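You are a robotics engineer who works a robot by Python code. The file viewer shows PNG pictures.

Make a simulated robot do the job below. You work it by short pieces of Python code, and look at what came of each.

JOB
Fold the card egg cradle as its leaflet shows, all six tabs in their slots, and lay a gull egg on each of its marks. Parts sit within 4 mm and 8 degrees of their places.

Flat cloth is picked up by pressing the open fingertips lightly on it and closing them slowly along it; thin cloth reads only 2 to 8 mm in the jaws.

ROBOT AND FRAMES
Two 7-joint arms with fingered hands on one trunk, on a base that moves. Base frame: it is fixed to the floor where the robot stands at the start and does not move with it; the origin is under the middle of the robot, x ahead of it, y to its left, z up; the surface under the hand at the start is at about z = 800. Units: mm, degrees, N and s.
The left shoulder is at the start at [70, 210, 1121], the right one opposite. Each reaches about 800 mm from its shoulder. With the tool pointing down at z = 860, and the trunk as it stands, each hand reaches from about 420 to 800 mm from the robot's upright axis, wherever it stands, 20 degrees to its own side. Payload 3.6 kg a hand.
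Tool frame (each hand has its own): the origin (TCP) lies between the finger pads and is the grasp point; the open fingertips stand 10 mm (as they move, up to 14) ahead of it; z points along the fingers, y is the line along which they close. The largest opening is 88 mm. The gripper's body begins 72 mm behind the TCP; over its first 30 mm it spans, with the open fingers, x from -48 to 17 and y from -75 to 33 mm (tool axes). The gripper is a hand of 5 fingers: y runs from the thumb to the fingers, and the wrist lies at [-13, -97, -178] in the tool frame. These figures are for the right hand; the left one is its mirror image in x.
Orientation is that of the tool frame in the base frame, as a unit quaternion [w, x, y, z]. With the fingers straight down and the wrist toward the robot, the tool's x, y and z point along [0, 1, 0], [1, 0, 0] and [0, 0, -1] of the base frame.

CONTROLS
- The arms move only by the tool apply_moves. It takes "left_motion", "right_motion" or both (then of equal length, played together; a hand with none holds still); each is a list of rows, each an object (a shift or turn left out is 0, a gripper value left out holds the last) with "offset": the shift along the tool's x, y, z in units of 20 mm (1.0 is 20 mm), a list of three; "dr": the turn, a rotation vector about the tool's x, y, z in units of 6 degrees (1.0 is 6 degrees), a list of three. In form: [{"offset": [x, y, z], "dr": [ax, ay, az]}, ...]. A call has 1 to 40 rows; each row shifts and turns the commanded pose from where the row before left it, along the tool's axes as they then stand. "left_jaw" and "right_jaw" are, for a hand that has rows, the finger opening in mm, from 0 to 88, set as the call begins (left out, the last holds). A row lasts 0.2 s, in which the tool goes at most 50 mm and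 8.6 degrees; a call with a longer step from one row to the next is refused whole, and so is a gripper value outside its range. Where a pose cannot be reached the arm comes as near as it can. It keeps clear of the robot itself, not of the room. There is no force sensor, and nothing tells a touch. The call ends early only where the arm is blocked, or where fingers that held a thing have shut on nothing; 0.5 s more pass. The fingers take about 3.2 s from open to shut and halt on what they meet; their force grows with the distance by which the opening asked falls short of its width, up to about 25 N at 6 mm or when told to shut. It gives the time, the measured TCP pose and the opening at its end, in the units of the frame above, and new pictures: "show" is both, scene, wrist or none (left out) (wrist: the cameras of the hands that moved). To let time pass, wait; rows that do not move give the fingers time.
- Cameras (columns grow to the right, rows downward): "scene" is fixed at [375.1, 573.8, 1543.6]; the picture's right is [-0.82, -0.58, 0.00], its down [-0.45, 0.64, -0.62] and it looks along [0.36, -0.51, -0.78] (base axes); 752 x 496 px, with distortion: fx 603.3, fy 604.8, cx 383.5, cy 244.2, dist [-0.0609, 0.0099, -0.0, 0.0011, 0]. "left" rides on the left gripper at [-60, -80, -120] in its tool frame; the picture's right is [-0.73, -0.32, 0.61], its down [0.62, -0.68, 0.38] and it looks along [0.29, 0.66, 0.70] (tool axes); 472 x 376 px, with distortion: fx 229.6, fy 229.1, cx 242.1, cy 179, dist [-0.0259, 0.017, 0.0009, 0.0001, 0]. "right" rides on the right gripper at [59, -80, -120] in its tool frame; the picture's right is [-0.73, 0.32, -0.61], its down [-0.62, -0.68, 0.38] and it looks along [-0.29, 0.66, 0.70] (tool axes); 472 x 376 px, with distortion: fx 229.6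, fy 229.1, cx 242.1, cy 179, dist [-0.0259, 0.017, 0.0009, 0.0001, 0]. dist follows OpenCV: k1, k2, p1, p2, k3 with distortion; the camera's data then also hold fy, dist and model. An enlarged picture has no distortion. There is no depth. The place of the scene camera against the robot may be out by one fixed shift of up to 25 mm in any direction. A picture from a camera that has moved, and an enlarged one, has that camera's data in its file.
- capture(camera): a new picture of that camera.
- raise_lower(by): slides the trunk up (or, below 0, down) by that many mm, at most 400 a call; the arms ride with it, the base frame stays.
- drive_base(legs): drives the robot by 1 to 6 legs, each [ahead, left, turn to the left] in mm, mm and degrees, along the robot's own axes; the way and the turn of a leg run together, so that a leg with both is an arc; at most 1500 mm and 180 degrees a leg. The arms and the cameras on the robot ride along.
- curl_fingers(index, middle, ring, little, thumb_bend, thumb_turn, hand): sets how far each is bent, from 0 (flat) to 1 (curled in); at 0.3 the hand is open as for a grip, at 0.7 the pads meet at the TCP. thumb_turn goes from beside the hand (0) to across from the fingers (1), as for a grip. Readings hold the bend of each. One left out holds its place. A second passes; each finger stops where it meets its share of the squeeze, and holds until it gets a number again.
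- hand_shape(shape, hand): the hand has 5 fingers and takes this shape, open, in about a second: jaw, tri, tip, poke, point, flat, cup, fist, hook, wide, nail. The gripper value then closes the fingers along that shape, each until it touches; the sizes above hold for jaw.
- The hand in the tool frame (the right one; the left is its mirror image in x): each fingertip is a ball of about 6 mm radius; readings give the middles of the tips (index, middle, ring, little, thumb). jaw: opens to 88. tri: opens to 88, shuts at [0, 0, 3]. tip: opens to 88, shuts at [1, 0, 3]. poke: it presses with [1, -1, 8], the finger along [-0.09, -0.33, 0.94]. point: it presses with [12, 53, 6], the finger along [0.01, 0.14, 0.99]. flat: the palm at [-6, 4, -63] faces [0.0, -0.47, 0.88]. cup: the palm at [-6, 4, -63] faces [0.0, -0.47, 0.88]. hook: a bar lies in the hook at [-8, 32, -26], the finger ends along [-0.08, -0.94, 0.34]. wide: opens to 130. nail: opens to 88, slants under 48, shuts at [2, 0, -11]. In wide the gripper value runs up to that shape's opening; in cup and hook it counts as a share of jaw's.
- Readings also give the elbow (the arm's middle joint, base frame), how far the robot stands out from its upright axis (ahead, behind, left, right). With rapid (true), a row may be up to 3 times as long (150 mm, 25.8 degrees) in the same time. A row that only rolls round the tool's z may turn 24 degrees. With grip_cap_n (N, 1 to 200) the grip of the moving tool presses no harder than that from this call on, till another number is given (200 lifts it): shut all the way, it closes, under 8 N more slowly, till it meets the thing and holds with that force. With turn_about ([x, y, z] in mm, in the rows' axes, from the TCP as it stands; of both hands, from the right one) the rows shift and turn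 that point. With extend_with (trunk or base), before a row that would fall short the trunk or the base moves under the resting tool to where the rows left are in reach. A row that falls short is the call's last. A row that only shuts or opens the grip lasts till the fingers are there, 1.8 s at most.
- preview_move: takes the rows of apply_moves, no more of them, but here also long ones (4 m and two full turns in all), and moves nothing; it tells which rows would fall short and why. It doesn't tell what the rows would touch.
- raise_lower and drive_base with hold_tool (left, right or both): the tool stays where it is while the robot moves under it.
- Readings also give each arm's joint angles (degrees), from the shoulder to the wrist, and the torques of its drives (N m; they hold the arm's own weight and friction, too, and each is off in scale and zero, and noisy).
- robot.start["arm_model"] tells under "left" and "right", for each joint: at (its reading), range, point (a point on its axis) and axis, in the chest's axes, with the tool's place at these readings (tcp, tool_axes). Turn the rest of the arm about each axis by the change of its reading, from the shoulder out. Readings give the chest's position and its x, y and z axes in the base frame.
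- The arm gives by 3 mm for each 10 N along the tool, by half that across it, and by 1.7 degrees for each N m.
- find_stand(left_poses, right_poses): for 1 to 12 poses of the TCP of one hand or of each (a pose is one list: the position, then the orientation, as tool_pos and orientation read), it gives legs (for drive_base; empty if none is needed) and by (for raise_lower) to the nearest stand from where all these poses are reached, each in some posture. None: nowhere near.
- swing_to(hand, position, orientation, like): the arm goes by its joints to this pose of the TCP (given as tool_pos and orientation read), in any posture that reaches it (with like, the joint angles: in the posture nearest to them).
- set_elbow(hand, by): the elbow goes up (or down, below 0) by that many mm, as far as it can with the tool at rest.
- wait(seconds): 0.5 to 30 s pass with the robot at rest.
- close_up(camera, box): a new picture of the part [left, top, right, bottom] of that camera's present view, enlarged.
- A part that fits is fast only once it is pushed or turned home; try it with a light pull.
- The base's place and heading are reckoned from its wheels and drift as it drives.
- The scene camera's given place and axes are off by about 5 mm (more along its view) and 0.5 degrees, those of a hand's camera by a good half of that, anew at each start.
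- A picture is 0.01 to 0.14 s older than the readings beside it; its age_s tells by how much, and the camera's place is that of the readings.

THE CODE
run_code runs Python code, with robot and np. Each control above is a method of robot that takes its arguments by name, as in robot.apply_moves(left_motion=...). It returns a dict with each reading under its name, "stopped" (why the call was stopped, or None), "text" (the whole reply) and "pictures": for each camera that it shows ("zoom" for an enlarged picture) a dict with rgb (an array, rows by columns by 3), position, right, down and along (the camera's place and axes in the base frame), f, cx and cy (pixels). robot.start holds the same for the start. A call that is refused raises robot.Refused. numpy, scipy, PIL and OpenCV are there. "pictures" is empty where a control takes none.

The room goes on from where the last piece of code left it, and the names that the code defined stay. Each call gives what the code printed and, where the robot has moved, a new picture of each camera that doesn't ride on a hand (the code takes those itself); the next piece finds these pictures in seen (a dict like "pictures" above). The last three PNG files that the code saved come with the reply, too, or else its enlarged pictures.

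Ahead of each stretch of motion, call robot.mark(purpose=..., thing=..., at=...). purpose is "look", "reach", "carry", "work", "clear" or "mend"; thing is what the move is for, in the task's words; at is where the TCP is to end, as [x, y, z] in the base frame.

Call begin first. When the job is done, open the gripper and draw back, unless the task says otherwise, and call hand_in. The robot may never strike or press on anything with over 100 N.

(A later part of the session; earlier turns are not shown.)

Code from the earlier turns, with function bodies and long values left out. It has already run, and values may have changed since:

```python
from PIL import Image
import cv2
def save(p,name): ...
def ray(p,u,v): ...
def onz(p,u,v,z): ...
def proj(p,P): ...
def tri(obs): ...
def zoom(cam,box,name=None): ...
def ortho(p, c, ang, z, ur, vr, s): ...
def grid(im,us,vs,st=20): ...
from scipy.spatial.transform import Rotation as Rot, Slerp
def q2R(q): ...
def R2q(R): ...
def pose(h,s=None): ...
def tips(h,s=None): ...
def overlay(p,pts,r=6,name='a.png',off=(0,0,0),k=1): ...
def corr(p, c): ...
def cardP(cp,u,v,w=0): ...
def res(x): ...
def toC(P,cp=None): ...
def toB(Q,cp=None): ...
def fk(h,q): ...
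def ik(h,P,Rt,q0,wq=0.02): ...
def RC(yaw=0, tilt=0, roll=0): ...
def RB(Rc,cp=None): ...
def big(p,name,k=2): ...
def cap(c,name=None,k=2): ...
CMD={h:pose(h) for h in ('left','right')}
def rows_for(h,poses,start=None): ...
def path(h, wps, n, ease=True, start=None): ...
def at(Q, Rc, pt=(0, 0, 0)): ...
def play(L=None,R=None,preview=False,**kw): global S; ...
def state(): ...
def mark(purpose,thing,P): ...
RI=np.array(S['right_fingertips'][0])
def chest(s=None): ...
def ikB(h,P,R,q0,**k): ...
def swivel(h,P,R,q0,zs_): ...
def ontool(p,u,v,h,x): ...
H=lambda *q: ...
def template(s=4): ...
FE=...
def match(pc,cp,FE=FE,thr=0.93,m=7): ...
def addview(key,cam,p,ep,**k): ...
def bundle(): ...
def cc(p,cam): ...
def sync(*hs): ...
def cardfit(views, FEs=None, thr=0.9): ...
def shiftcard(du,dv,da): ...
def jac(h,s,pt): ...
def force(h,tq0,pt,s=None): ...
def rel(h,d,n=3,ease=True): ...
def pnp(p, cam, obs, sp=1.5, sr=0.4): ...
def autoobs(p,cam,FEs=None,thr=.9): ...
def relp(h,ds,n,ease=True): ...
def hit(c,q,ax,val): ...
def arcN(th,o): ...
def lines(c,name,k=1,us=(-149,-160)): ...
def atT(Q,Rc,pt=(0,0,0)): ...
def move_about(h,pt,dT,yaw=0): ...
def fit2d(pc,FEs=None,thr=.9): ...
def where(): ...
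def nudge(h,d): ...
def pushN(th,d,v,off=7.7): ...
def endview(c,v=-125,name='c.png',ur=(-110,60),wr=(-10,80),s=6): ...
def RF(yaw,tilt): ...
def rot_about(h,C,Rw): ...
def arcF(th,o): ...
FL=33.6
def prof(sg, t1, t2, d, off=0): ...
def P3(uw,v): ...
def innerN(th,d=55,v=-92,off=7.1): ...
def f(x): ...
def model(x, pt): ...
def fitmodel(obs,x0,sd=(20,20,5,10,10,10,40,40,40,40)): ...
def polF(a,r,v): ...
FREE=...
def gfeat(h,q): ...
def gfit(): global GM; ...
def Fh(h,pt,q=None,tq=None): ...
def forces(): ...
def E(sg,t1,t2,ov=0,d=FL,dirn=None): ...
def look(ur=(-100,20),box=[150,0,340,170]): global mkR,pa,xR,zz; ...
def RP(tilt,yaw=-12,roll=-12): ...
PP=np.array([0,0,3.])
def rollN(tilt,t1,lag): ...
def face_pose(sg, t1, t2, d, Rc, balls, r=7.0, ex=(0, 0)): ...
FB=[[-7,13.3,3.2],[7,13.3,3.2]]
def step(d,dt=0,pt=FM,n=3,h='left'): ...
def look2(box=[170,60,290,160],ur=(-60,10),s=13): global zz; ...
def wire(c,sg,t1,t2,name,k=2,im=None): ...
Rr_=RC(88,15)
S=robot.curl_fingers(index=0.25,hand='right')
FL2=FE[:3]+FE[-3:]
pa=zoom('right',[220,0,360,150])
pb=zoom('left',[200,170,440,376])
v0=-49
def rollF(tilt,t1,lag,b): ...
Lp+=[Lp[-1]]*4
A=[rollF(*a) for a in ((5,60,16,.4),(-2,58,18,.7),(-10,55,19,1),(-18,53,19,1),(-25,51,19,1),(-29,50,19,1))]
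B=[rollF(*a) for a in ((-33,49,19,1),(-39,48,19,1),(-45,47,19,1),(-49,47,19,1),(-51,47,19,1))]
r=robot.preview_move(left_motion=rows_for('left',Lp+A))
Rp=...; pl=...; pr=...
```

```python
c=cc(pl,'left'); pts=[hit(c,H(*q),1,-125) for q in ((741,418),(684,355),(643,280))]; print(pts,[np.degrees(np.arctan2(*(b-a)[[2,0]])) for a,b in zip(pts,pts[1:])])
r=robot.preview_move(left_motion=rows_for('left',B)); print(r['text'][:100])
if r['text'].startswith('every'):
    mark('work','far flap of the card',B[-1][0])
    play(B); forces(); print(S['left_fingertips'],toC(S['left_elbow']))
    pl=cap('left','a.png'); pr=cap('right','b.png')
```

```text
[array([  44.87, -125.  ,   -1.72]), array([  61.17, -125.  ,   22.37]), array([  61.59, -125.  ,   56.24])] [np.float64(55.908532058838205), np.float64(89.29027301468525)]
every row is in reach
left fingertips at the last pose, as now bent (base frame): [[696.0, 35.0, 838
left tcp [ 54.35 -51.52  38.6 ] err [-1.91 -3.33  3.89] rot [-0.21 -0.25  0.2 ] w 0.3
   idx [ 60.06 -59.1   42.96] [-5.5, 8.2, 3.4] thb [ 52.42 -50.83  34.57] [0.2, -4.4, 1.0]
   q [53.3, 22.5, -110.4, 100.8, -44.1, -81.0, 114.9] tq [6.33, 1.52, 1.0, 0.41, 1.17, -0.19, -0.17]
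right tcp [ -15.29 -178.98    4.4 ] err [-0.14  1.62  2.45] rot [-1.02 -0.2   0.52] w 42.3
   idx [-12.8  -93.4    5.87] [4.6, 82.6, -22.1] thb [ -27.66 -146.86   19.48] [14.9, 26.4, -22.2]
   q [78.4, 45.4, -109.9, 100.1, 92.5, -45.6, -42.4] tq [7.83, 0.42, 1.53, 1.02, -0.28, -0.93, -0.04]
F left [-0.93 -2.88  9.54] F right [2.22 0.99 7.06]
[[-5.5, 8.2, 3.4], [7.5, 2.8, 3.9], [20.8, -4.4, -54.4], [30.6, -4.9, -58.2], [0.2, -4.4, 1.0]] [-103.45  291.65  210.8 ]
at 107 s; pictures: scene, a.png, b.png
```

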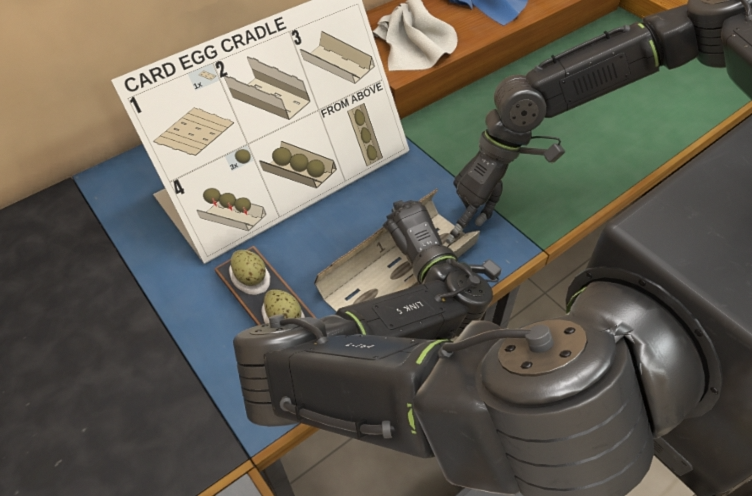

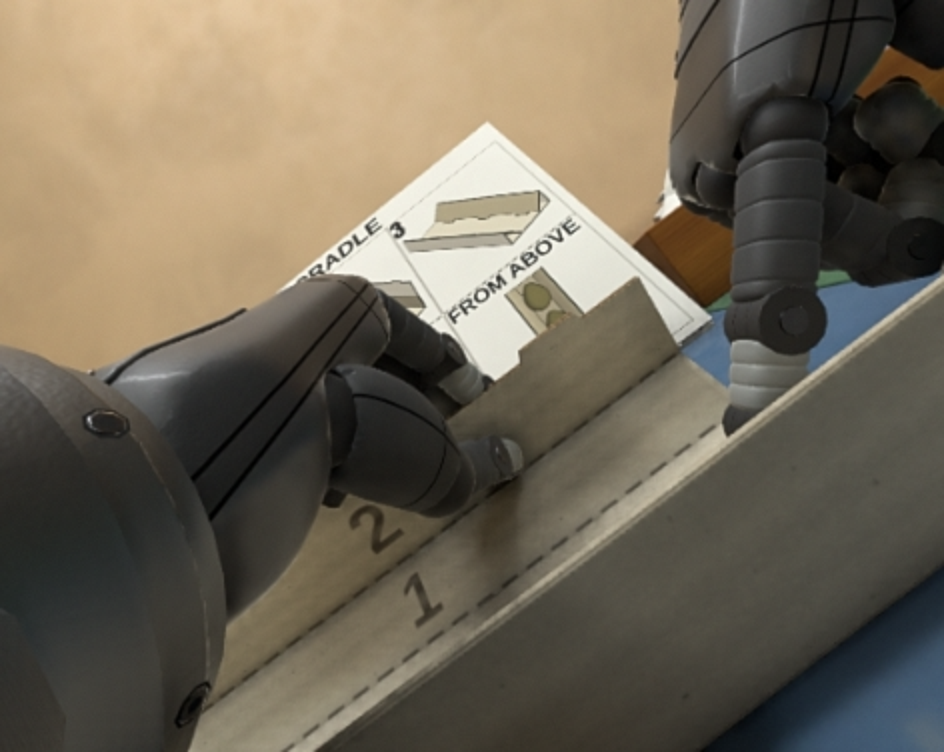

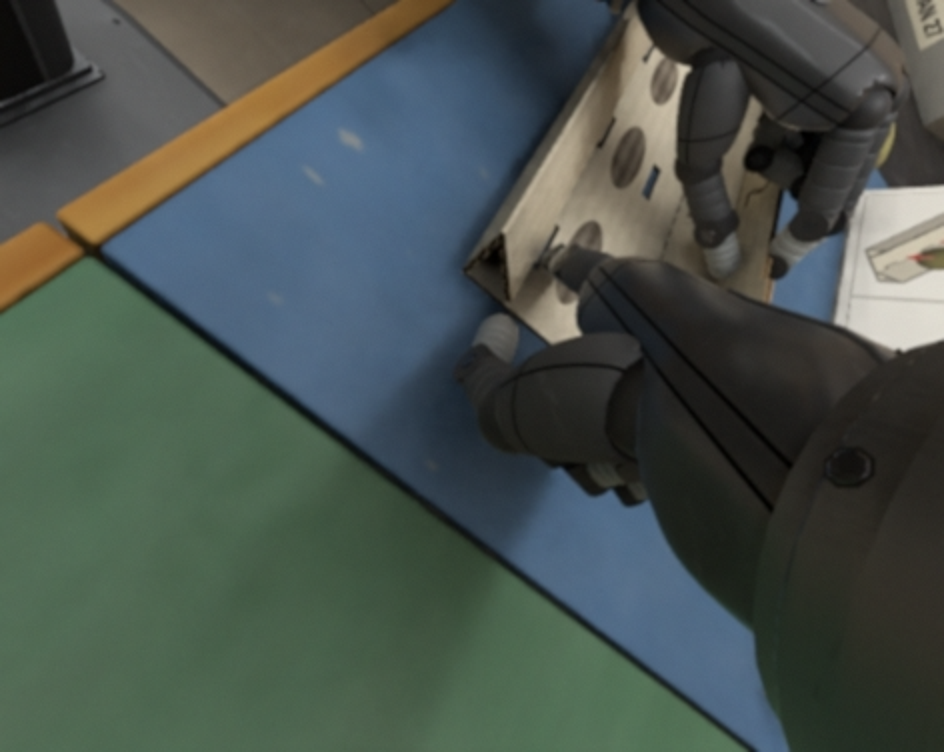

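```python
pa=zoom('right',[220,0,360,150]); mkR,xR=pnp(pa,'right',autoobs(pa,'right',FL2)); shiftcard(*xR[6:]); where()
ps=zoom('scene',[295,250,405,325],'a.png'); endview(cc(ps,'scene'),v=125,ur=(-20,100),s=8)
c=cc(pl,'left'); pts=[hit(c,H(*q),1,-125) for q in ((681,351),(638,276))]; print(pts); state()
```

```text
right cam [ 0.02 -0.09 -0.04  0.03  0.01 -0.01] card [ 2.08 -2.85 -0.23] n 1 max 0.0
card in table frame [-40.   -11.65   0.  ] 6.7736514983077765
[array([  63.22, -125.  ,   22.53]), array([  51.97, -125.  ,   54.75])]
left tcp [ 52.47 -48.45  38.6 ] err [-1.9  -3.34  3.89] rot [-0.21 -0.25  0.2 ] w 0.3
   idx [ 58.2  -56.01  42.96] [-5.5, 8.2, 3.4] thb [ 50.54 -47.77  34.57] [0.2, -4.4, 1.0]
   q [53.3, 22.5, -110.4, 100.8, -44.1, -81.0, 114.9] tq [6.33, 1.52, 1.0, 0.41, 1.17, -0.19, -0.17]
right tcp [ -16.66 -176.19    4.4 ] err [-0.15  1.62  2.45] rot [-1.02 -0.2   0.52] w 42.3
   idx [-14.51 -90.6    5.87] [4.6, 82.6, -22.1] thb [ -29.15 -144.13   19.48] [14.9, 26.4, -22.2]
   q [78.4, 45.4, -109.9, 100.1, 92.5, -45.6, -42.4] tq [7.83, 0.42, 1.53, 1.02, -0.28, -0.93, -0.04]
at 107 s; pictures: a.png, c.png
```

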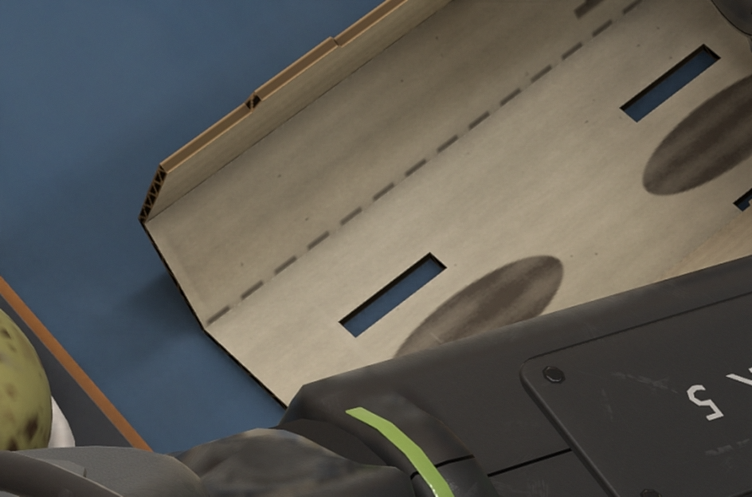

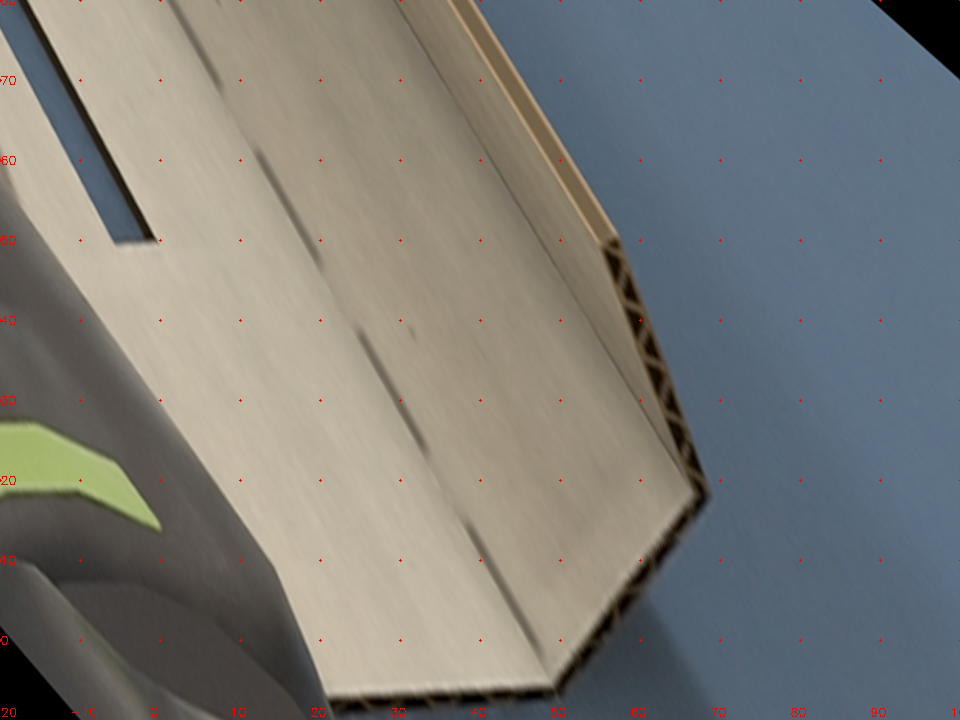

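```python
cs_=cc(ps,'scene'); a,b=hit(cs_,(392,295),2,2),hit(cs_,(670,83),2,2); print(a,b)
da=-np.degrees((a[0]-b[0])/88); shiftcard(b[0]-19,(a[1]-88+b[1])/2-19*np.radians(da),da); where()
v0=float(toC(CMD['left'][0]+CMD['left'][1]@PP)[1]); print(v0)
Lp=[at(E(1,t1,A_-t1,d=d),RP(t,-10,ro),PP) for t,ro,t1,A_,d in ((-48,-16,50,110,13),(-42,-16,53,106,13.5),(-34,-16,55,100,15.5),(-26,-15,56,94,20),(-18,-14,56,89,26),(-10,-13,56,86,34),(-2,-12,56,85,42))]
Lp+=[at([u,v0,w],RP(t,-10,ro),PP) for u,w,t,ro in ((67,73,5,-11),(78,73,10,-10),(86,68,13,-10),(89,61,15,-10),(89,55,15,-10))]
r=robot.preview_move(left_motion=rows_for('left',Lp)); print(r['text'][:100])
if r['text'].startswith('every'):
    mark('reach','far flap of the card',Lp[-1][0])
    Rp=[CMD['right']]*3+rel('right',[5,0,0],9)
    play(Lp,Rp,left_jaw=15); forces(); print(S['left_fingertips'],toC(tips('left')[1]))
    pl=cap('left','a.png'); pr=cap('right','b.png')
    pa=zoom('right',[220,0,360,150]); mkR,xR=pnp(pa,'right',autoobs(pa,'right',FL2))
    pb=zoom('left',[200,170,440,376]); mkL,xL=pnp(pb,'left',autoobs(pb,'left',FL2))
```

```text
[21.45 91.54  2.  ] [19.13  3.59  2.  ]
card in table frame [-40.35  -7.6    0.  ] 5.260455007239894
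-48.477143545977505
every row is in reach
left fingertips at the last pose, as now bent (base frame): [[730.0, 27.0, 854
left tcp [ 89.99 -49.2   57.8 ] err [ 0.14 -1.24 -0.03] rot [-0.07  0.1   0.06] w 14.2
   idx [101.31 -58.69  51.98] [-6.6, 13.9, 3.9] thb [ 75.86 -47.1   59.32] [0.0, -14.2, 2.2]
   q [69.2, 22.4, -87.6, 89.0, 54.1, -64.7, 72.0] tq [14.42, -0.96, 4.9, 2.2, -0.33, 0.3, 0.09]
right tcp [  -7.7  -180.75    4.8 ] err [-0.87  1.5   2.85] rot [-1.13 -0.12  0.15] w 42.3
   idx [-11.82 -95.08   6.45] [8.1, 82.5, -22.1] thb [ -21.18 -149.14   19.98] [14.9, 26.4, -22.2]
   q [78.3, 45.2, -109.5, 99.2, 93.4, -46.0, -43.7] tq [8.15, 0.44, 1.66, -0.1, -0.5, -0.58, 0.0]
F left [0.03 0.44 0.27] F right [-0.03  0.55  8.66]
[[-6.6, 13.9, 3.9], [7.3, 12.8, 3.4], [22.0, -6.5, -45.7], [30.6, -7.6, -51.9], [0.0, -14.2, 2.2]] [102.1  -44.93  49.81]
right cam [ 0.19 -0.09 -0.28  0.05  0.25 -0.03] card [ 0.06 -0.93  0.15] n 4 max 0.3
left cam [-0.55 -0.52 -1.62 -0.1  -0.05  0.06] card [ 0.57 -0.14  0.21] n 2 max 0.3
at 110 s; pictures: scene, a.png, b.png
```

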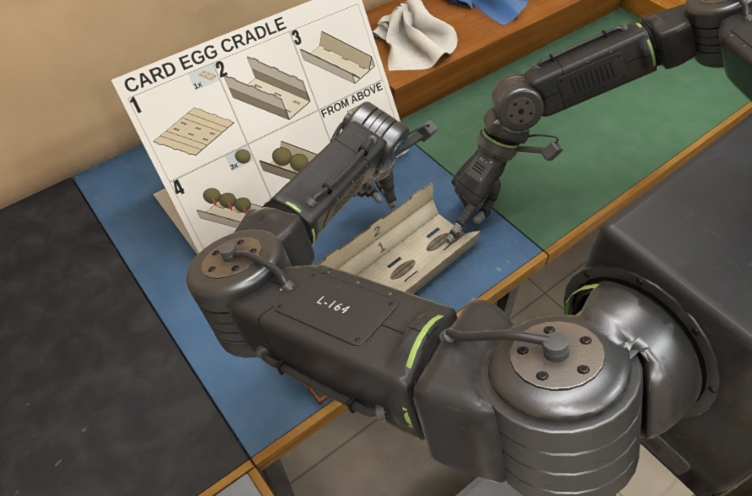

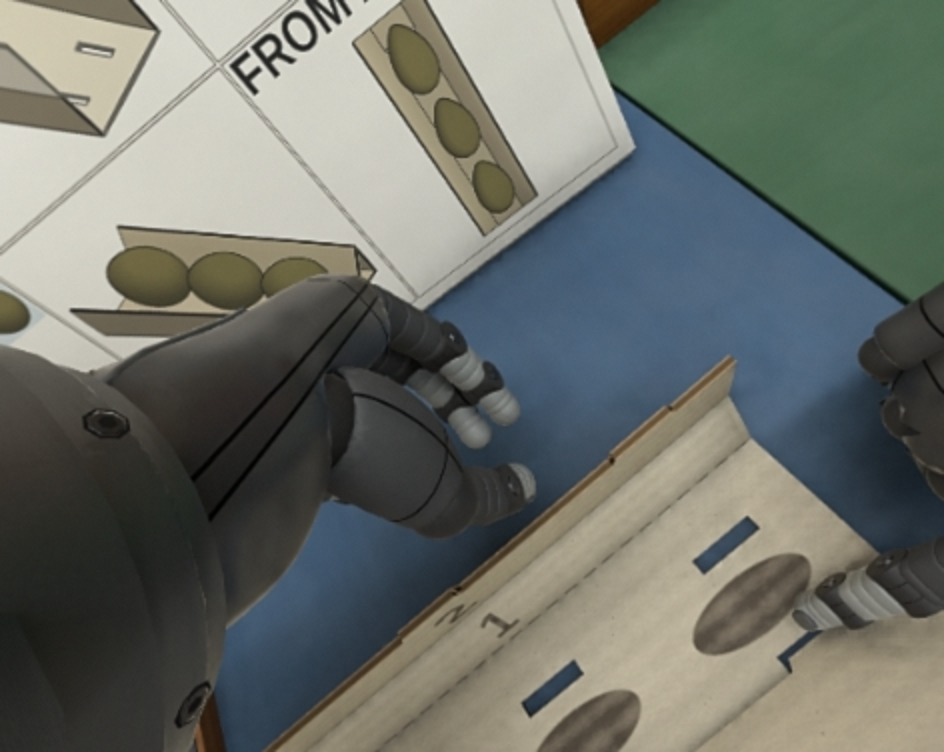

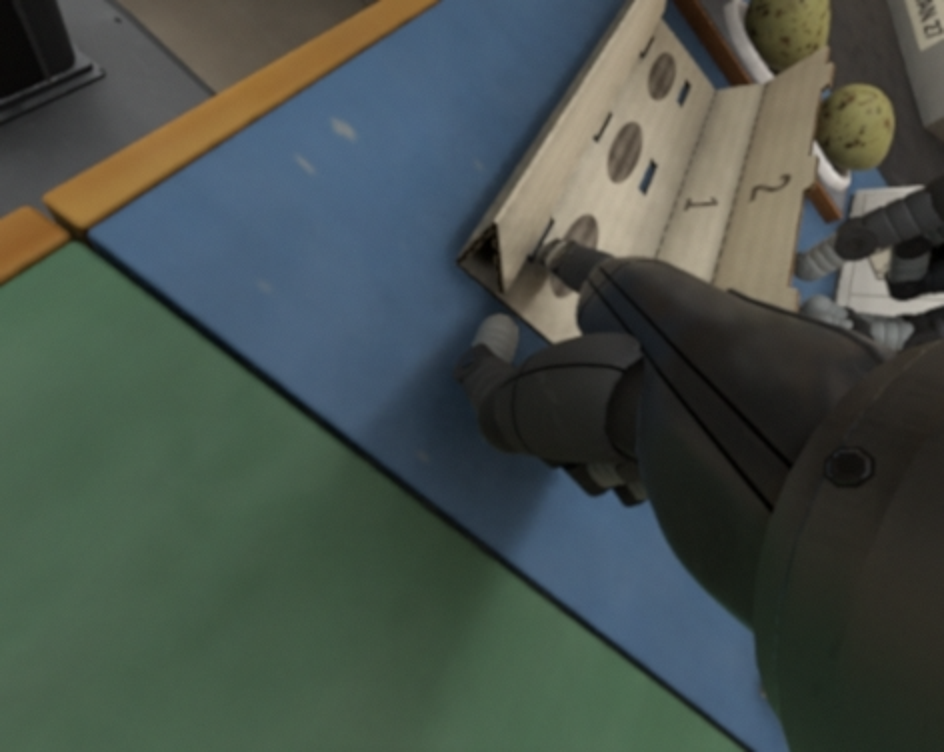

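```python
FREE.append((S['left_joint angles'],S['left_joint torques']))
c=mkL(pl); pts=[hit(c,H(*q),1,-125) for q in ((751,438),(730,396),(736,362))]; print(pts,[np.degrees(np.arctan2(*(b-a)[[2,0]])) for a,b in zip(pts,pts[1:])])
shiftcard(.3,-.5,.15); nudge('left',[0,-.8,0.4])
TBALL=[[0,-14.1,2.2]]; v0=-49
plan=[(54,27,15,-10,-10),(59,29,15,-10,-10),(68,32,15,-10,-9),(79,35.5,15,-9,-8),(90,39,15,-9,-7),(99,43,15,-8,-6),(104,50,13,-8,-5),(105,58,9,-8,-4),(104,68,5,-8,-3),(102,78,2,-8,-2),(99,89,0,-8,-2),(96,100,-2,-8,-2),(94,110,-3,-8,-2),(92,119,-4,-8,-2),(91,125,-5,-8,-2)]
def segd(P,a,b):
    t=np.clip((P-a)@(b-a)/((b-a)@(b-a)),0,1); return np.linalg.norm(P-a-t*(b-a))
Lp=[]
for t1,t2,ti,y,ro in plan:
    d=30-6.5*np.radians(max(0,(t1+t2-88)-(15-ti)))
    P,R=face_pose(1,t1,t2,d,RP(ti,y,ro),TBALL,r=7.6); Lp.append((P,R))
    F_=[toC(P+R@np.array(b))[[0,2]] for b in FB]; c2=prof(1,t1,0,0)
    print(t1,t2,round(d,1),round(min(min(segd(f_,np.array([42,.9]),c2),segd(f_,c2,prof(1,t1,t2,FL))) for f_ in F_)-7,1),end=' | ')
r=robot.preview_move(left_motion=rows_for('left',Lp)); print(r['text'][:100])
if r['text'].startswith('every'):
    mark('work','far flap and its three tabs',Lp[-1][0])
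    play(Lp); forces(); print(S['left_fingertips'],toC(tips('left')[1]))
    pl=cap('left','a.png'); pr=cap('right','b.png')
```

```text
[array([  41.38, -125.  ,    0.21]), array([  56.17, -125.  ,   25.87]), array([  59.36, -125.  ,   58.73])] [np.float64(60.05099201170492), np.float64(84.45723028415998)]
54 27 30.0 26.2 | 59 29 30.0 25.7 | 68 32 28.6 24.0 | 79 35.5 27.0 20.6 | 90 39 25.3 15.6 | 99 43 23.9 10.2 | 104 50 22.7 6.3 | 105 58 22.2 4.4 | 104 68 21.6 2.5 | 102 78 21.0 0.8 | 99 89 20.4 -0.7 | 96 100 19.7 -1.5 | 94 110 18.9 -1.2 | 92 119 18.2 -0.4 | 91 125 17.7 0.2 | every row is in reach
left fingertips at the last pose, as now bent (base frame): [[685.0, 32.0, 827
left tcp [ 31.92 -53.16  38.1 ] err [-4.46 -2.27  7.88] rot [ 0.8  -0.38  0.45] w 14.1
   idx [ 44.9  -61.88  35.41] [-6.6, 13.9, 3.9] thb [ 14.69 -51.18  33.75] [-0.5, -17.6, 3.1]
   q [79.2, 16.7, -113.0, 106.3, 28.4, -73.8, 106.8] tq [7.64, 2.29, -1.1, -3.11, -0.21, -0.58, -0.16]
right tcp [ -10.99 -181.88    4.3 ] err [-3.39 -0.14  2.35] rot [-0.92 -0.36  0.31] w 42.1
   idx [-14.1  -95.31   5.9 ] [7.5, 83.3, -22.6] thb [ -24.4  -150.15   19.3 ] [14.9, 26.4, -22.2]
   q [78.3, 45.0, -109.5, 99.0, 93.3, -46.0, -43.7] tq [9.23, 0.65, 2.45, 0.52, -0.32, -0.56, 0.05]
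F left [-10.68   0.76  20.85] F right [0.56 1.32 5.5 ]
[[-6.6, 13.9, 3.9], [7.3, 12.8, 3.4], [22.0, -6.5, -45.7], [30.6, -7.6, -51.9], [-0.5, -17.6, 3.1]] [ 45.87 -47.96  35.43]
at 114 s; pictures: scene, a.png, b.png
```

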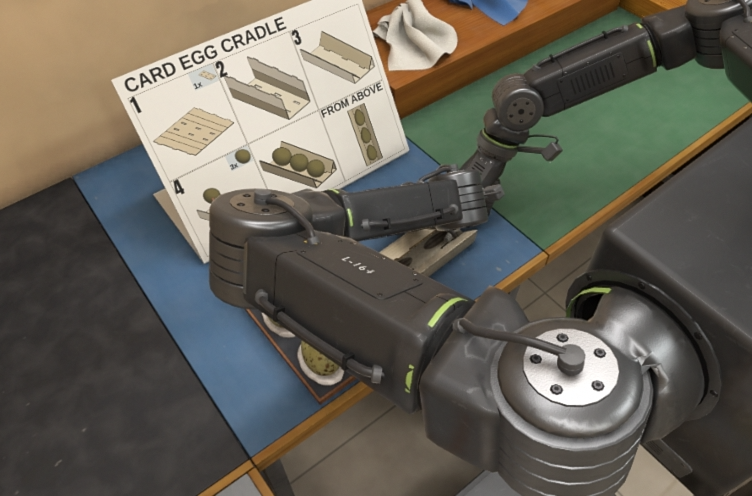

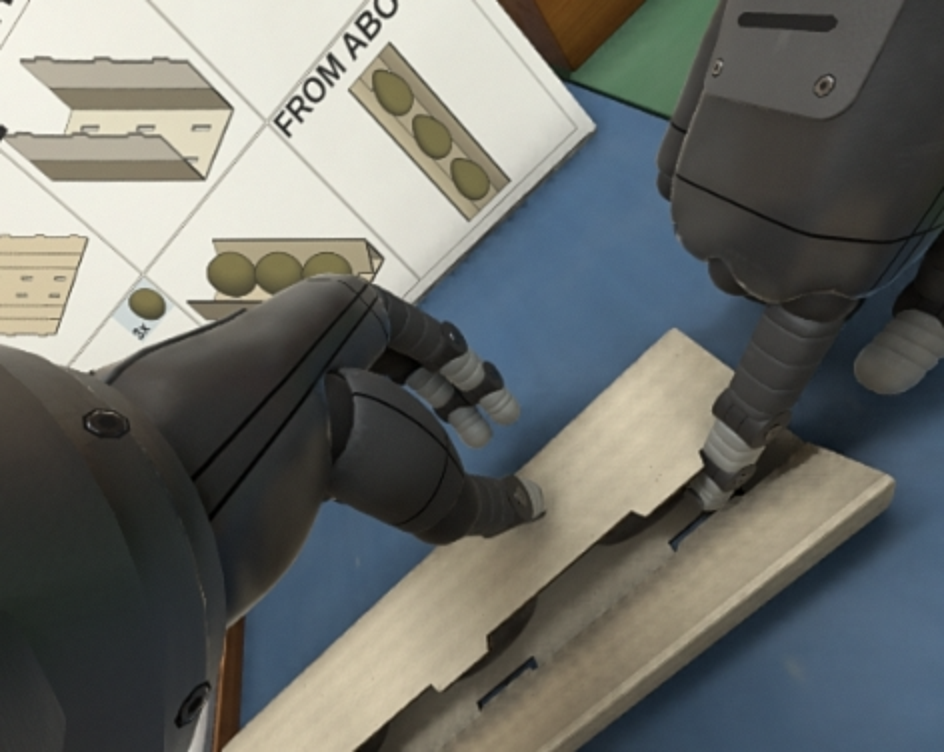

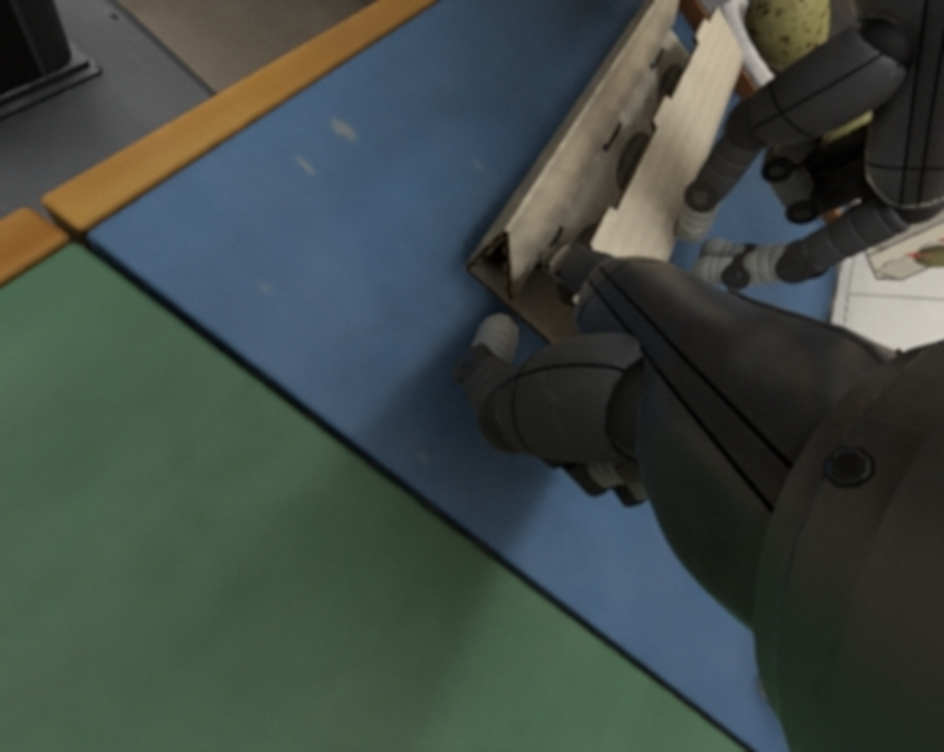

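```python
zb=zoom('left',[230,140,460,330]); big(zb,'a.png')
za=zoom('right',[225,40,385,180]); big(za,'b.png')
cl,cr=cc(pl,'left'),cc(pr,'right')
obs=[(cl,(72.2,-125,0),H(673,328)),(cl,(110,-77,-1.1),H(651,516)),(cl,(110,-99,-1.1),H(705,465)),(cl,(110,11,-1.1),H(443,690)),(cl,(110,-11,-1.1),H(490,649)),(cl,(-16.1,-74.2,1.1),H(676,551)),(cl,(-16.1,13.8,1.1),H(477,702)),(cl,(-72.2,-125,0),H(893,480)),
(cr,(110,-77,-1.1),H(608,208)),(cr,(110,99,-1.1),H(701,22)),(cr,(110,-11,-1.1),H(651,120)),(cr,(-42,-125,0),H(470,265)),(cr,(-72.2,-125,0),H(505,236))]
x=fitmodel(obs,[0,0,0,0,0,0,87,143,120,60],sd=(8,8,.5,3,.5,.5,1,1,40,40))
print(toC(model(x,(72.2,-50,0))),toC(model(x,(105.8,-50,0))),toC(model(x,(105.8,-112,0))))
```

```text
fit [  1.78  -0.55  -0.79  -1.    -0.97   0.06  89.36 143.   123.72  59.  ] max res mm 5.895353733174969
[ 26.58 -51.02  24.76] [ -7.   -50.43  23.74] [  -8.09 -112.42   23.69]
at 114 s; pictures: a.png, b.png
```

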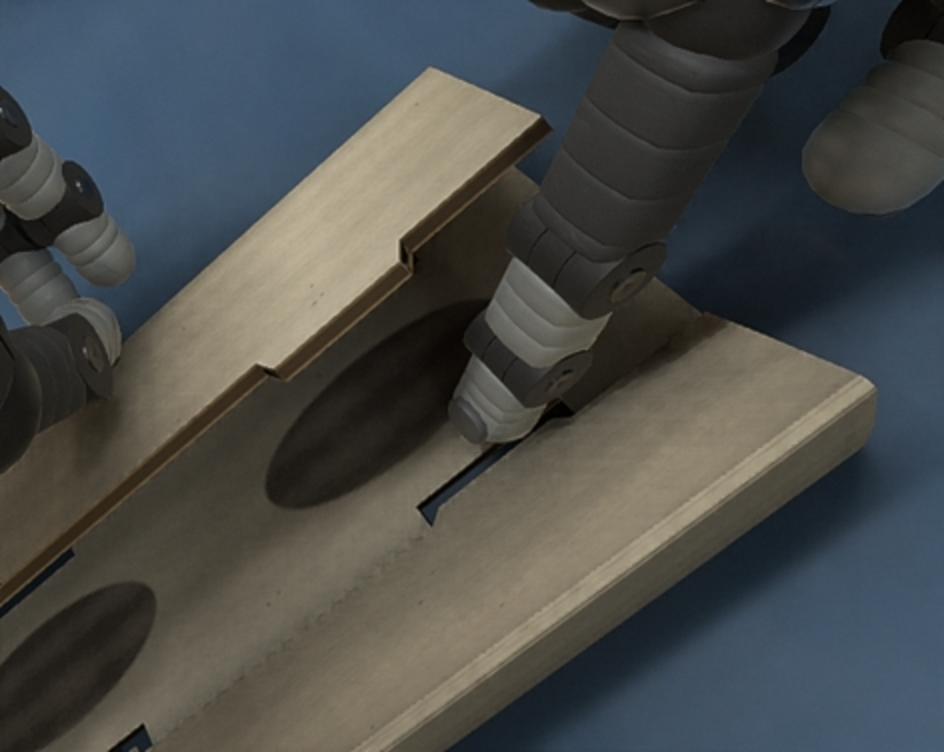

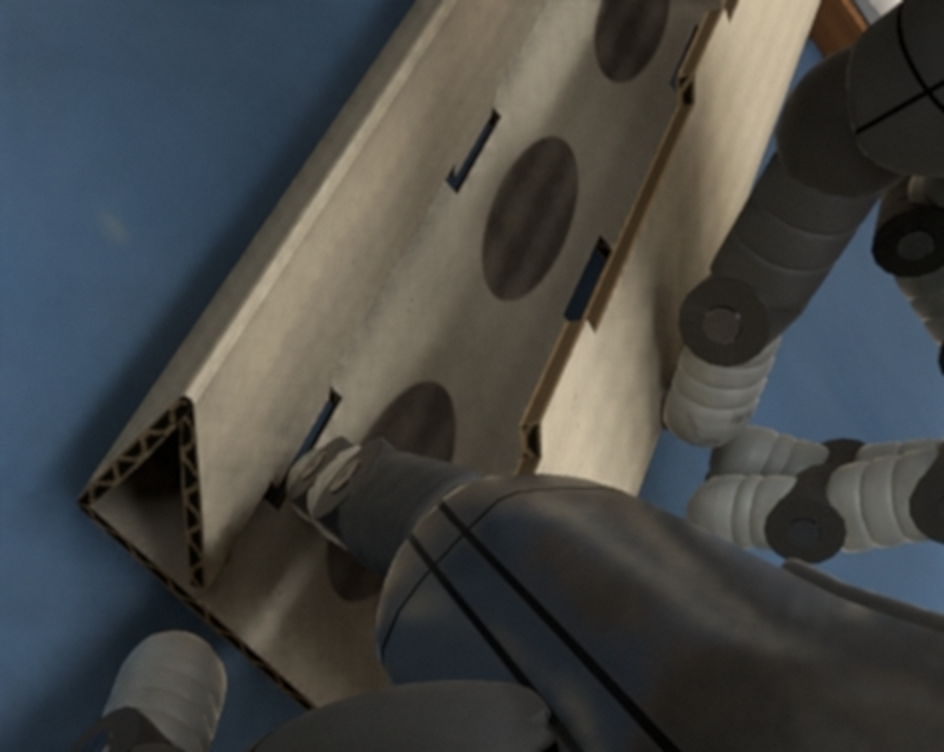

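```python
r=robot.capture(camera='left'); pl=r['pictures']['left']; big(pl,'a.png'); print(r['text'][:600], list(r.keys()))
zb=zoom('left',[230,140,460,330]); za=zoom('right',[225,40,385,180]); big(za,'b.png'); big(zb,'c.png')
cl,cr=cc(zb,'left'),cc(za,'right')
obs=[(cl,(72.2,-125,-1),H(431,68)),(cl,(105.9,-125,-1.1),H(541,116)),(cl,(110,-77,-1.1),H(275,371)),(cl,(110,-99,-1.1),H(400,262)),(cl,(-16.1,-74.2,1.1),H(416,508)),(cl,(-72.2,-125,0),H(868,383)),
(cr,(110,-77,1.1),H(520,428)),(cr,(0,0,1.1),H(529,218)),(cr,(-42,-125,0),H(84,499)),(cr,(-72.2,-125,0),H(186,404))]
x=fitmodel(obs,[0,0,0,0,0,0,87,143,120,30],sd=(8,8,.5,3,.5,.5,3,1,40,40))
print(toC(model(x,(72.2,-50,0))),toC(model(x,(105.8,-50,0))))
print(toC(pl['position']))
```

```text
taken ['stopped', 'text', 'taken', 'pictures']
fit [  9.47   1.4   -2.31  -2.82  -4.99   2.76  82.25 143.   106.48  64.16] max res mm 4.480055975389296
[ 42.87 -51.43  22.23] [ 10.36 -50.2   30.62]
[-62.38 -95.32 147.8 ]
at 114 s; pictures: a.png, b.png, c.png
```

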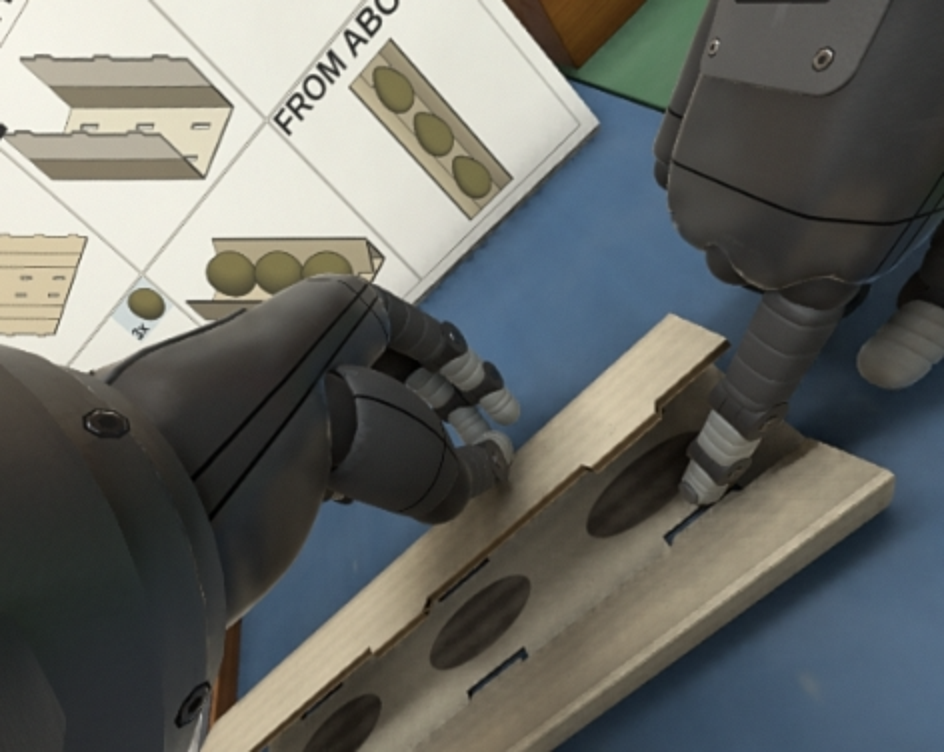

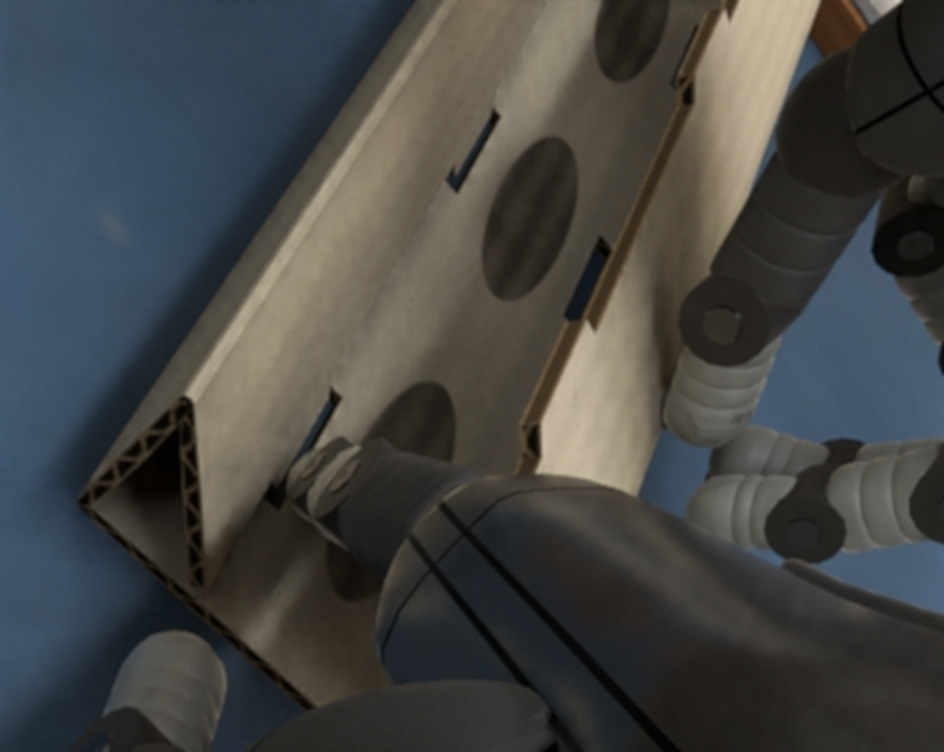

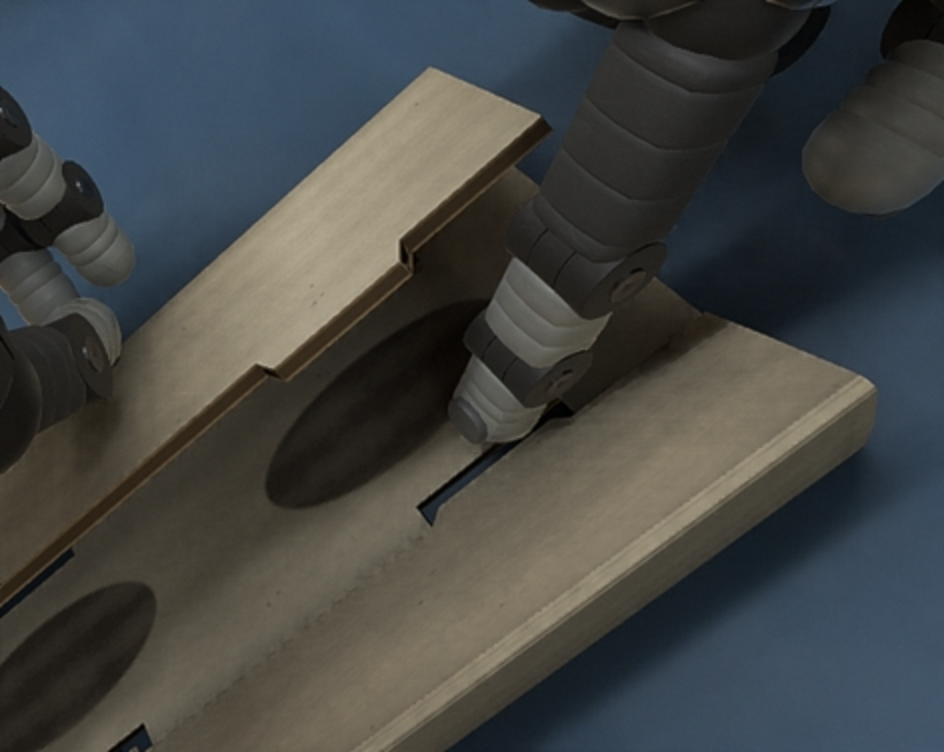

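```python
FO=[[-7,48,2.6],[7.5,48.5,3]]; FOM=np.mean(FO,0); v0=-49
Lp=path('left',[at([47,-49,48],RP(-4,-8,-3),PP),at([60,-47,70],RP(-3,-9,-4),PP)],5,ease=False)
Lp+=path('left',[at([50,-43,70],RP(-3,-9,-4),PP),at([76,v0,64],RP(-3,-9,-5),FOM)],10,start=Lp[-1])
C=tips('right')[0]; P,R=rot_about('right',C,Rot.from_euler('z',-8,degrees=True).as_matrix()); P=P+toB([-2,0,-.5])-toB([0,0,0])
Rp=path('right',[(P,R)],15)
r=robot.preview_move(left_motion=rows_for('left',Lp)); print(r['text'][:100])
if r['text'].startswith('every'):
    mark('mend','far flap of the card',Lp[-1][0])
    play(Lp,Rp,left_jaw=88); forces(); print(S['left_fingertips'],toC(tips('left')[1]))
    pl=cap('left','a.png'); pr=cap('right','b.png')
    pa=zoom('right',[200,0,360,150]); mkR,xR=pnp(pa,'right',autoobs(pa,'right',FL2))
    pb=zoom('left',[200,170,440,376]); ob=autoobs(pb,'left',FL2)
    if ob: mkL,xL=pnp(pb,'left',ob)
    za=zoom('right',[340,60,460,160]); big(za,'c.png')
```

```text
every row is in reach
left fingertips at the last pose, as now bent (base frame): [[678.0, 42.0, 861
left tcp [ 29.26 -41.86  64.5 ] err [ 1.   -0.4   0.19] rot [-0.1  -0.11  0.26] w 86.7
   idx [ 75.8  -57.44  65.14] [-7.7, 48.4, 2.6] thb [-21.39 -35.1   60.86] [-1.4, -51.2, 1.0]
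   q [81.3, 22.0, -110.8, 112.5, 30.0, -72.8, 105.9] tq [12.69, -0.29, 4.41, 1.3, -0.59, 0.0, 0.02]
right tcp [ -21.57 -180.6     3.9 ] err [0.12 1.2  2.45] rot [-1.5  -0.45  0.03] w 42.1
   idx [-13.11 -94.14   6.62] [7.6, 83.5, -22.9] thb [ -30.64 -147.51   19.21] [14.9, 26.4, -22.2]
   q [78.1, 47.8, -110.5, 104.1, 86.3, -42.8, -30.8] tq [6.86, 0.79, 1.17, 0.37, -0.41, -0.83, 0.03]
F left [-0.34  0.31  1.01] F right [0.35 0.17 9.75]
[[-7.7, 48.4, 2.6], [6.6, 49.7, 3.5], [22.0, -6.5, -45.7], [30.6, -7.6, -51.9], [-1.4, -51.2, 1.0]] [ 79.47 -43.67  63.16]
Traceback (most recent call last):
  File "code78", line 12, in <module>
    pa=zoom('right',[200,0,360,150]); mkR,xR=pnp(pa,'right',autoobs(pa,'right',FL2))
                                             ~~~^^^^^^^^^^^^^^^^^^^^^^^^^^^^^^^^^^^^
  File "code28", line 4, in pnp
    P=toB(np.array([o[0] for o in obs],float)); q=np.array([o[1] for o in obs],float); b=cc(p,cam)
  File "code12", line 9, in toB
    return np.stack([cp[0]+Q[...,0]*np.cos(a)-Q[...,1]*np.sin(a),cp[1]+Q[...,0]*np.sin(a)+Q[...,1]*np.cos(a),cp[2]-2+Q[...,2]],-1)
                           ~^^^^^^^
IndexError: index 0 is out of bounds for axis 0 with size 0
at 118 s; pictures: scene, a.png, b.png
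```

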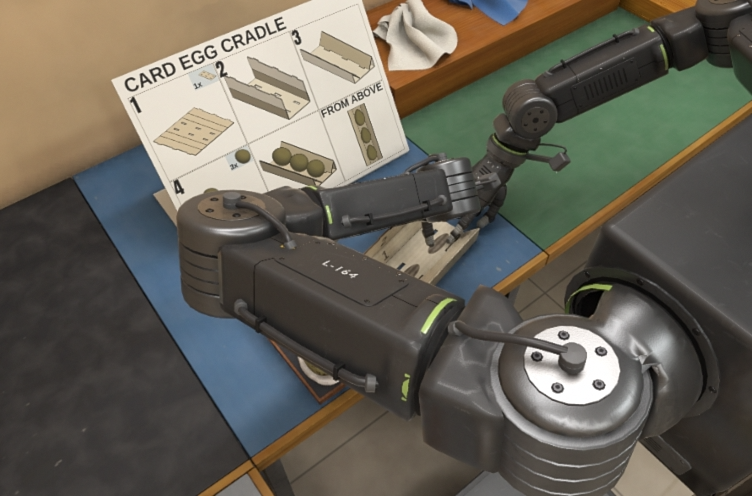

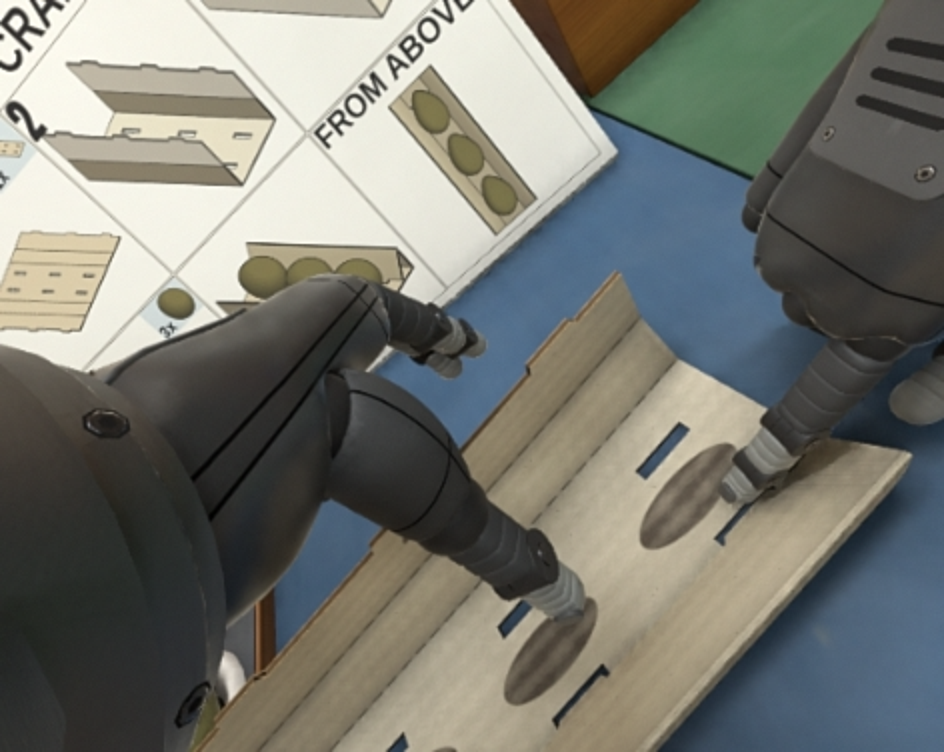

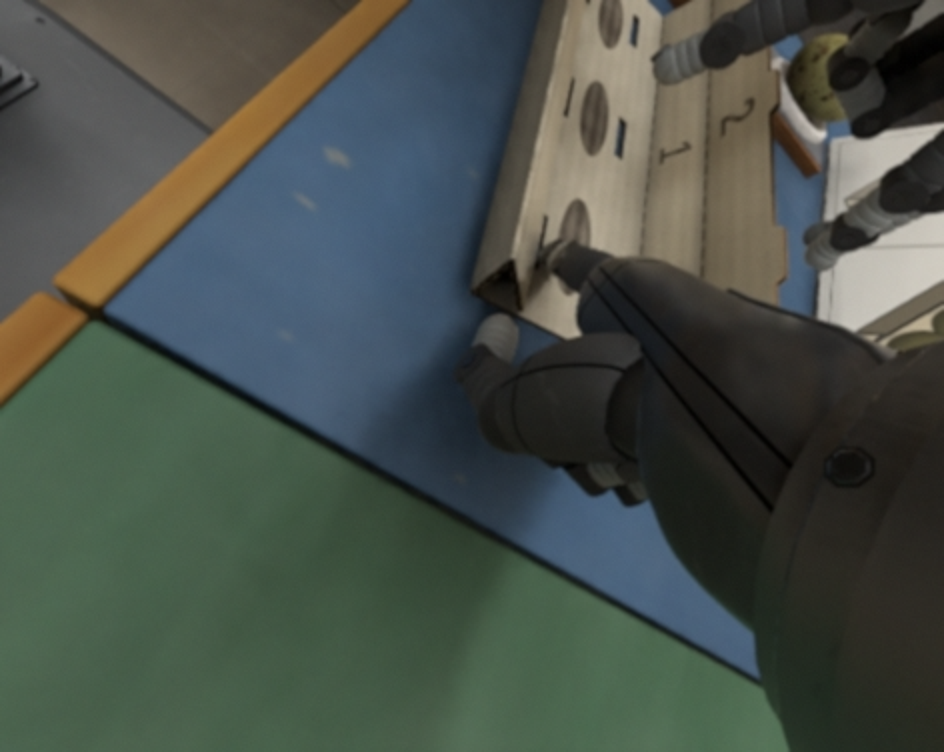

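```python
FREE.append((S['left_joint angles'],S['left_joint torques']))
cl,cr=cc(pl,'left'),cc(pr,'right')
obs=[(cl,(105.9,-125,1.1),H(620,274)),(cl,(72.2,-125,1.1),H(640,317)),(cl,(41.4,-125,1.1),H(677,358)),(cl,(19,-88,1.1),H(662,450)),(cl,(0,0,1.1),H(550,651)),(cl,(-16.1,-74.2,1.1),H(715,537)),(cl,(-16.1,13.8,1.1),H(553,720)),(cl,(-72.2,-125,0),H(910,453)),
(cr,(0,0,1.1),H(595,118)),(cr,(19,0,1.1),H(621,138)),(cr,(19,88,1.1),H(634,31)),(cr,(-42,-125,0),H(474,291)),(cr,(110,-77,1.1),H(782,229))]
x=fitmodel(obs,[0,0,0,0,0,0,87,143,62,30],sd=(8,8,.5,5,.3,.3,3,1,40,40))
shiftcard(x[0],x[1],x[3]); where()
pb=zoom('left',[230,190,400,376]); mkL,xL=pnp(pb,'left',autoobs(pb,'left',FL2,thr=.85))
zb=zoom('left',[205,125,345,225]); big(zb,'a.png'); endview(mkL(zb),ur=(10,90),s=9)
za=zoom('right',[340,60,460,160]); big(za,'b.png'); state()
```

```text
fit [-13.14   1.4   -1.71   7.68  -0.51   0.06  84.11 143.    68.32  29.01] max res mm 1.1840752021081997
card in table frame [-53.23  -7.92   0.  ] 13.089745729248671
left cam [-1.11 -0.94 -1.42  0.07 -0.17  0.06] card [0.08 0.4  0.13] n 2 max 0.3
left tcp [ 36.25 -48.53  64.5 ] err [ 0.94 -0.53  0.19] rot [-0.1  -0.11  0.26] w 86.7
   idx [ 80.28 -70.19  65.14] [-7.7, 48.4, 2.6] thb [-13.05 -35.06  60.86] [-1.4, -51.2, 1.0]
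   q [81.3, 22.0, -110.8, 112.5, 30.0, -72.8, 105.9] tq [12.69, -0.29, 4.41, 1.3, -0.59, 0.0, 0.02]
right tcp [ -32.67 -179.24    3.9 ] err [0.28 1.17 2.45] rot [-1.5  -0.45  0.03] w 42.1
   idx [-12.73 -94.69   6.62] [7.6, 83.5, -22.9] thb [ -37.24 -145.24   19.21] [14.9, 26.4, -22.2]
   q [78.1, 47.8, -110.5, 104.1, 86.3, -42.8, -30.8] tq [6.86, 0.79, 1.17, 0.37, -0.41, -0.83, 0.03]
at 118 s; pictures: a.png, c.png, b.png
```

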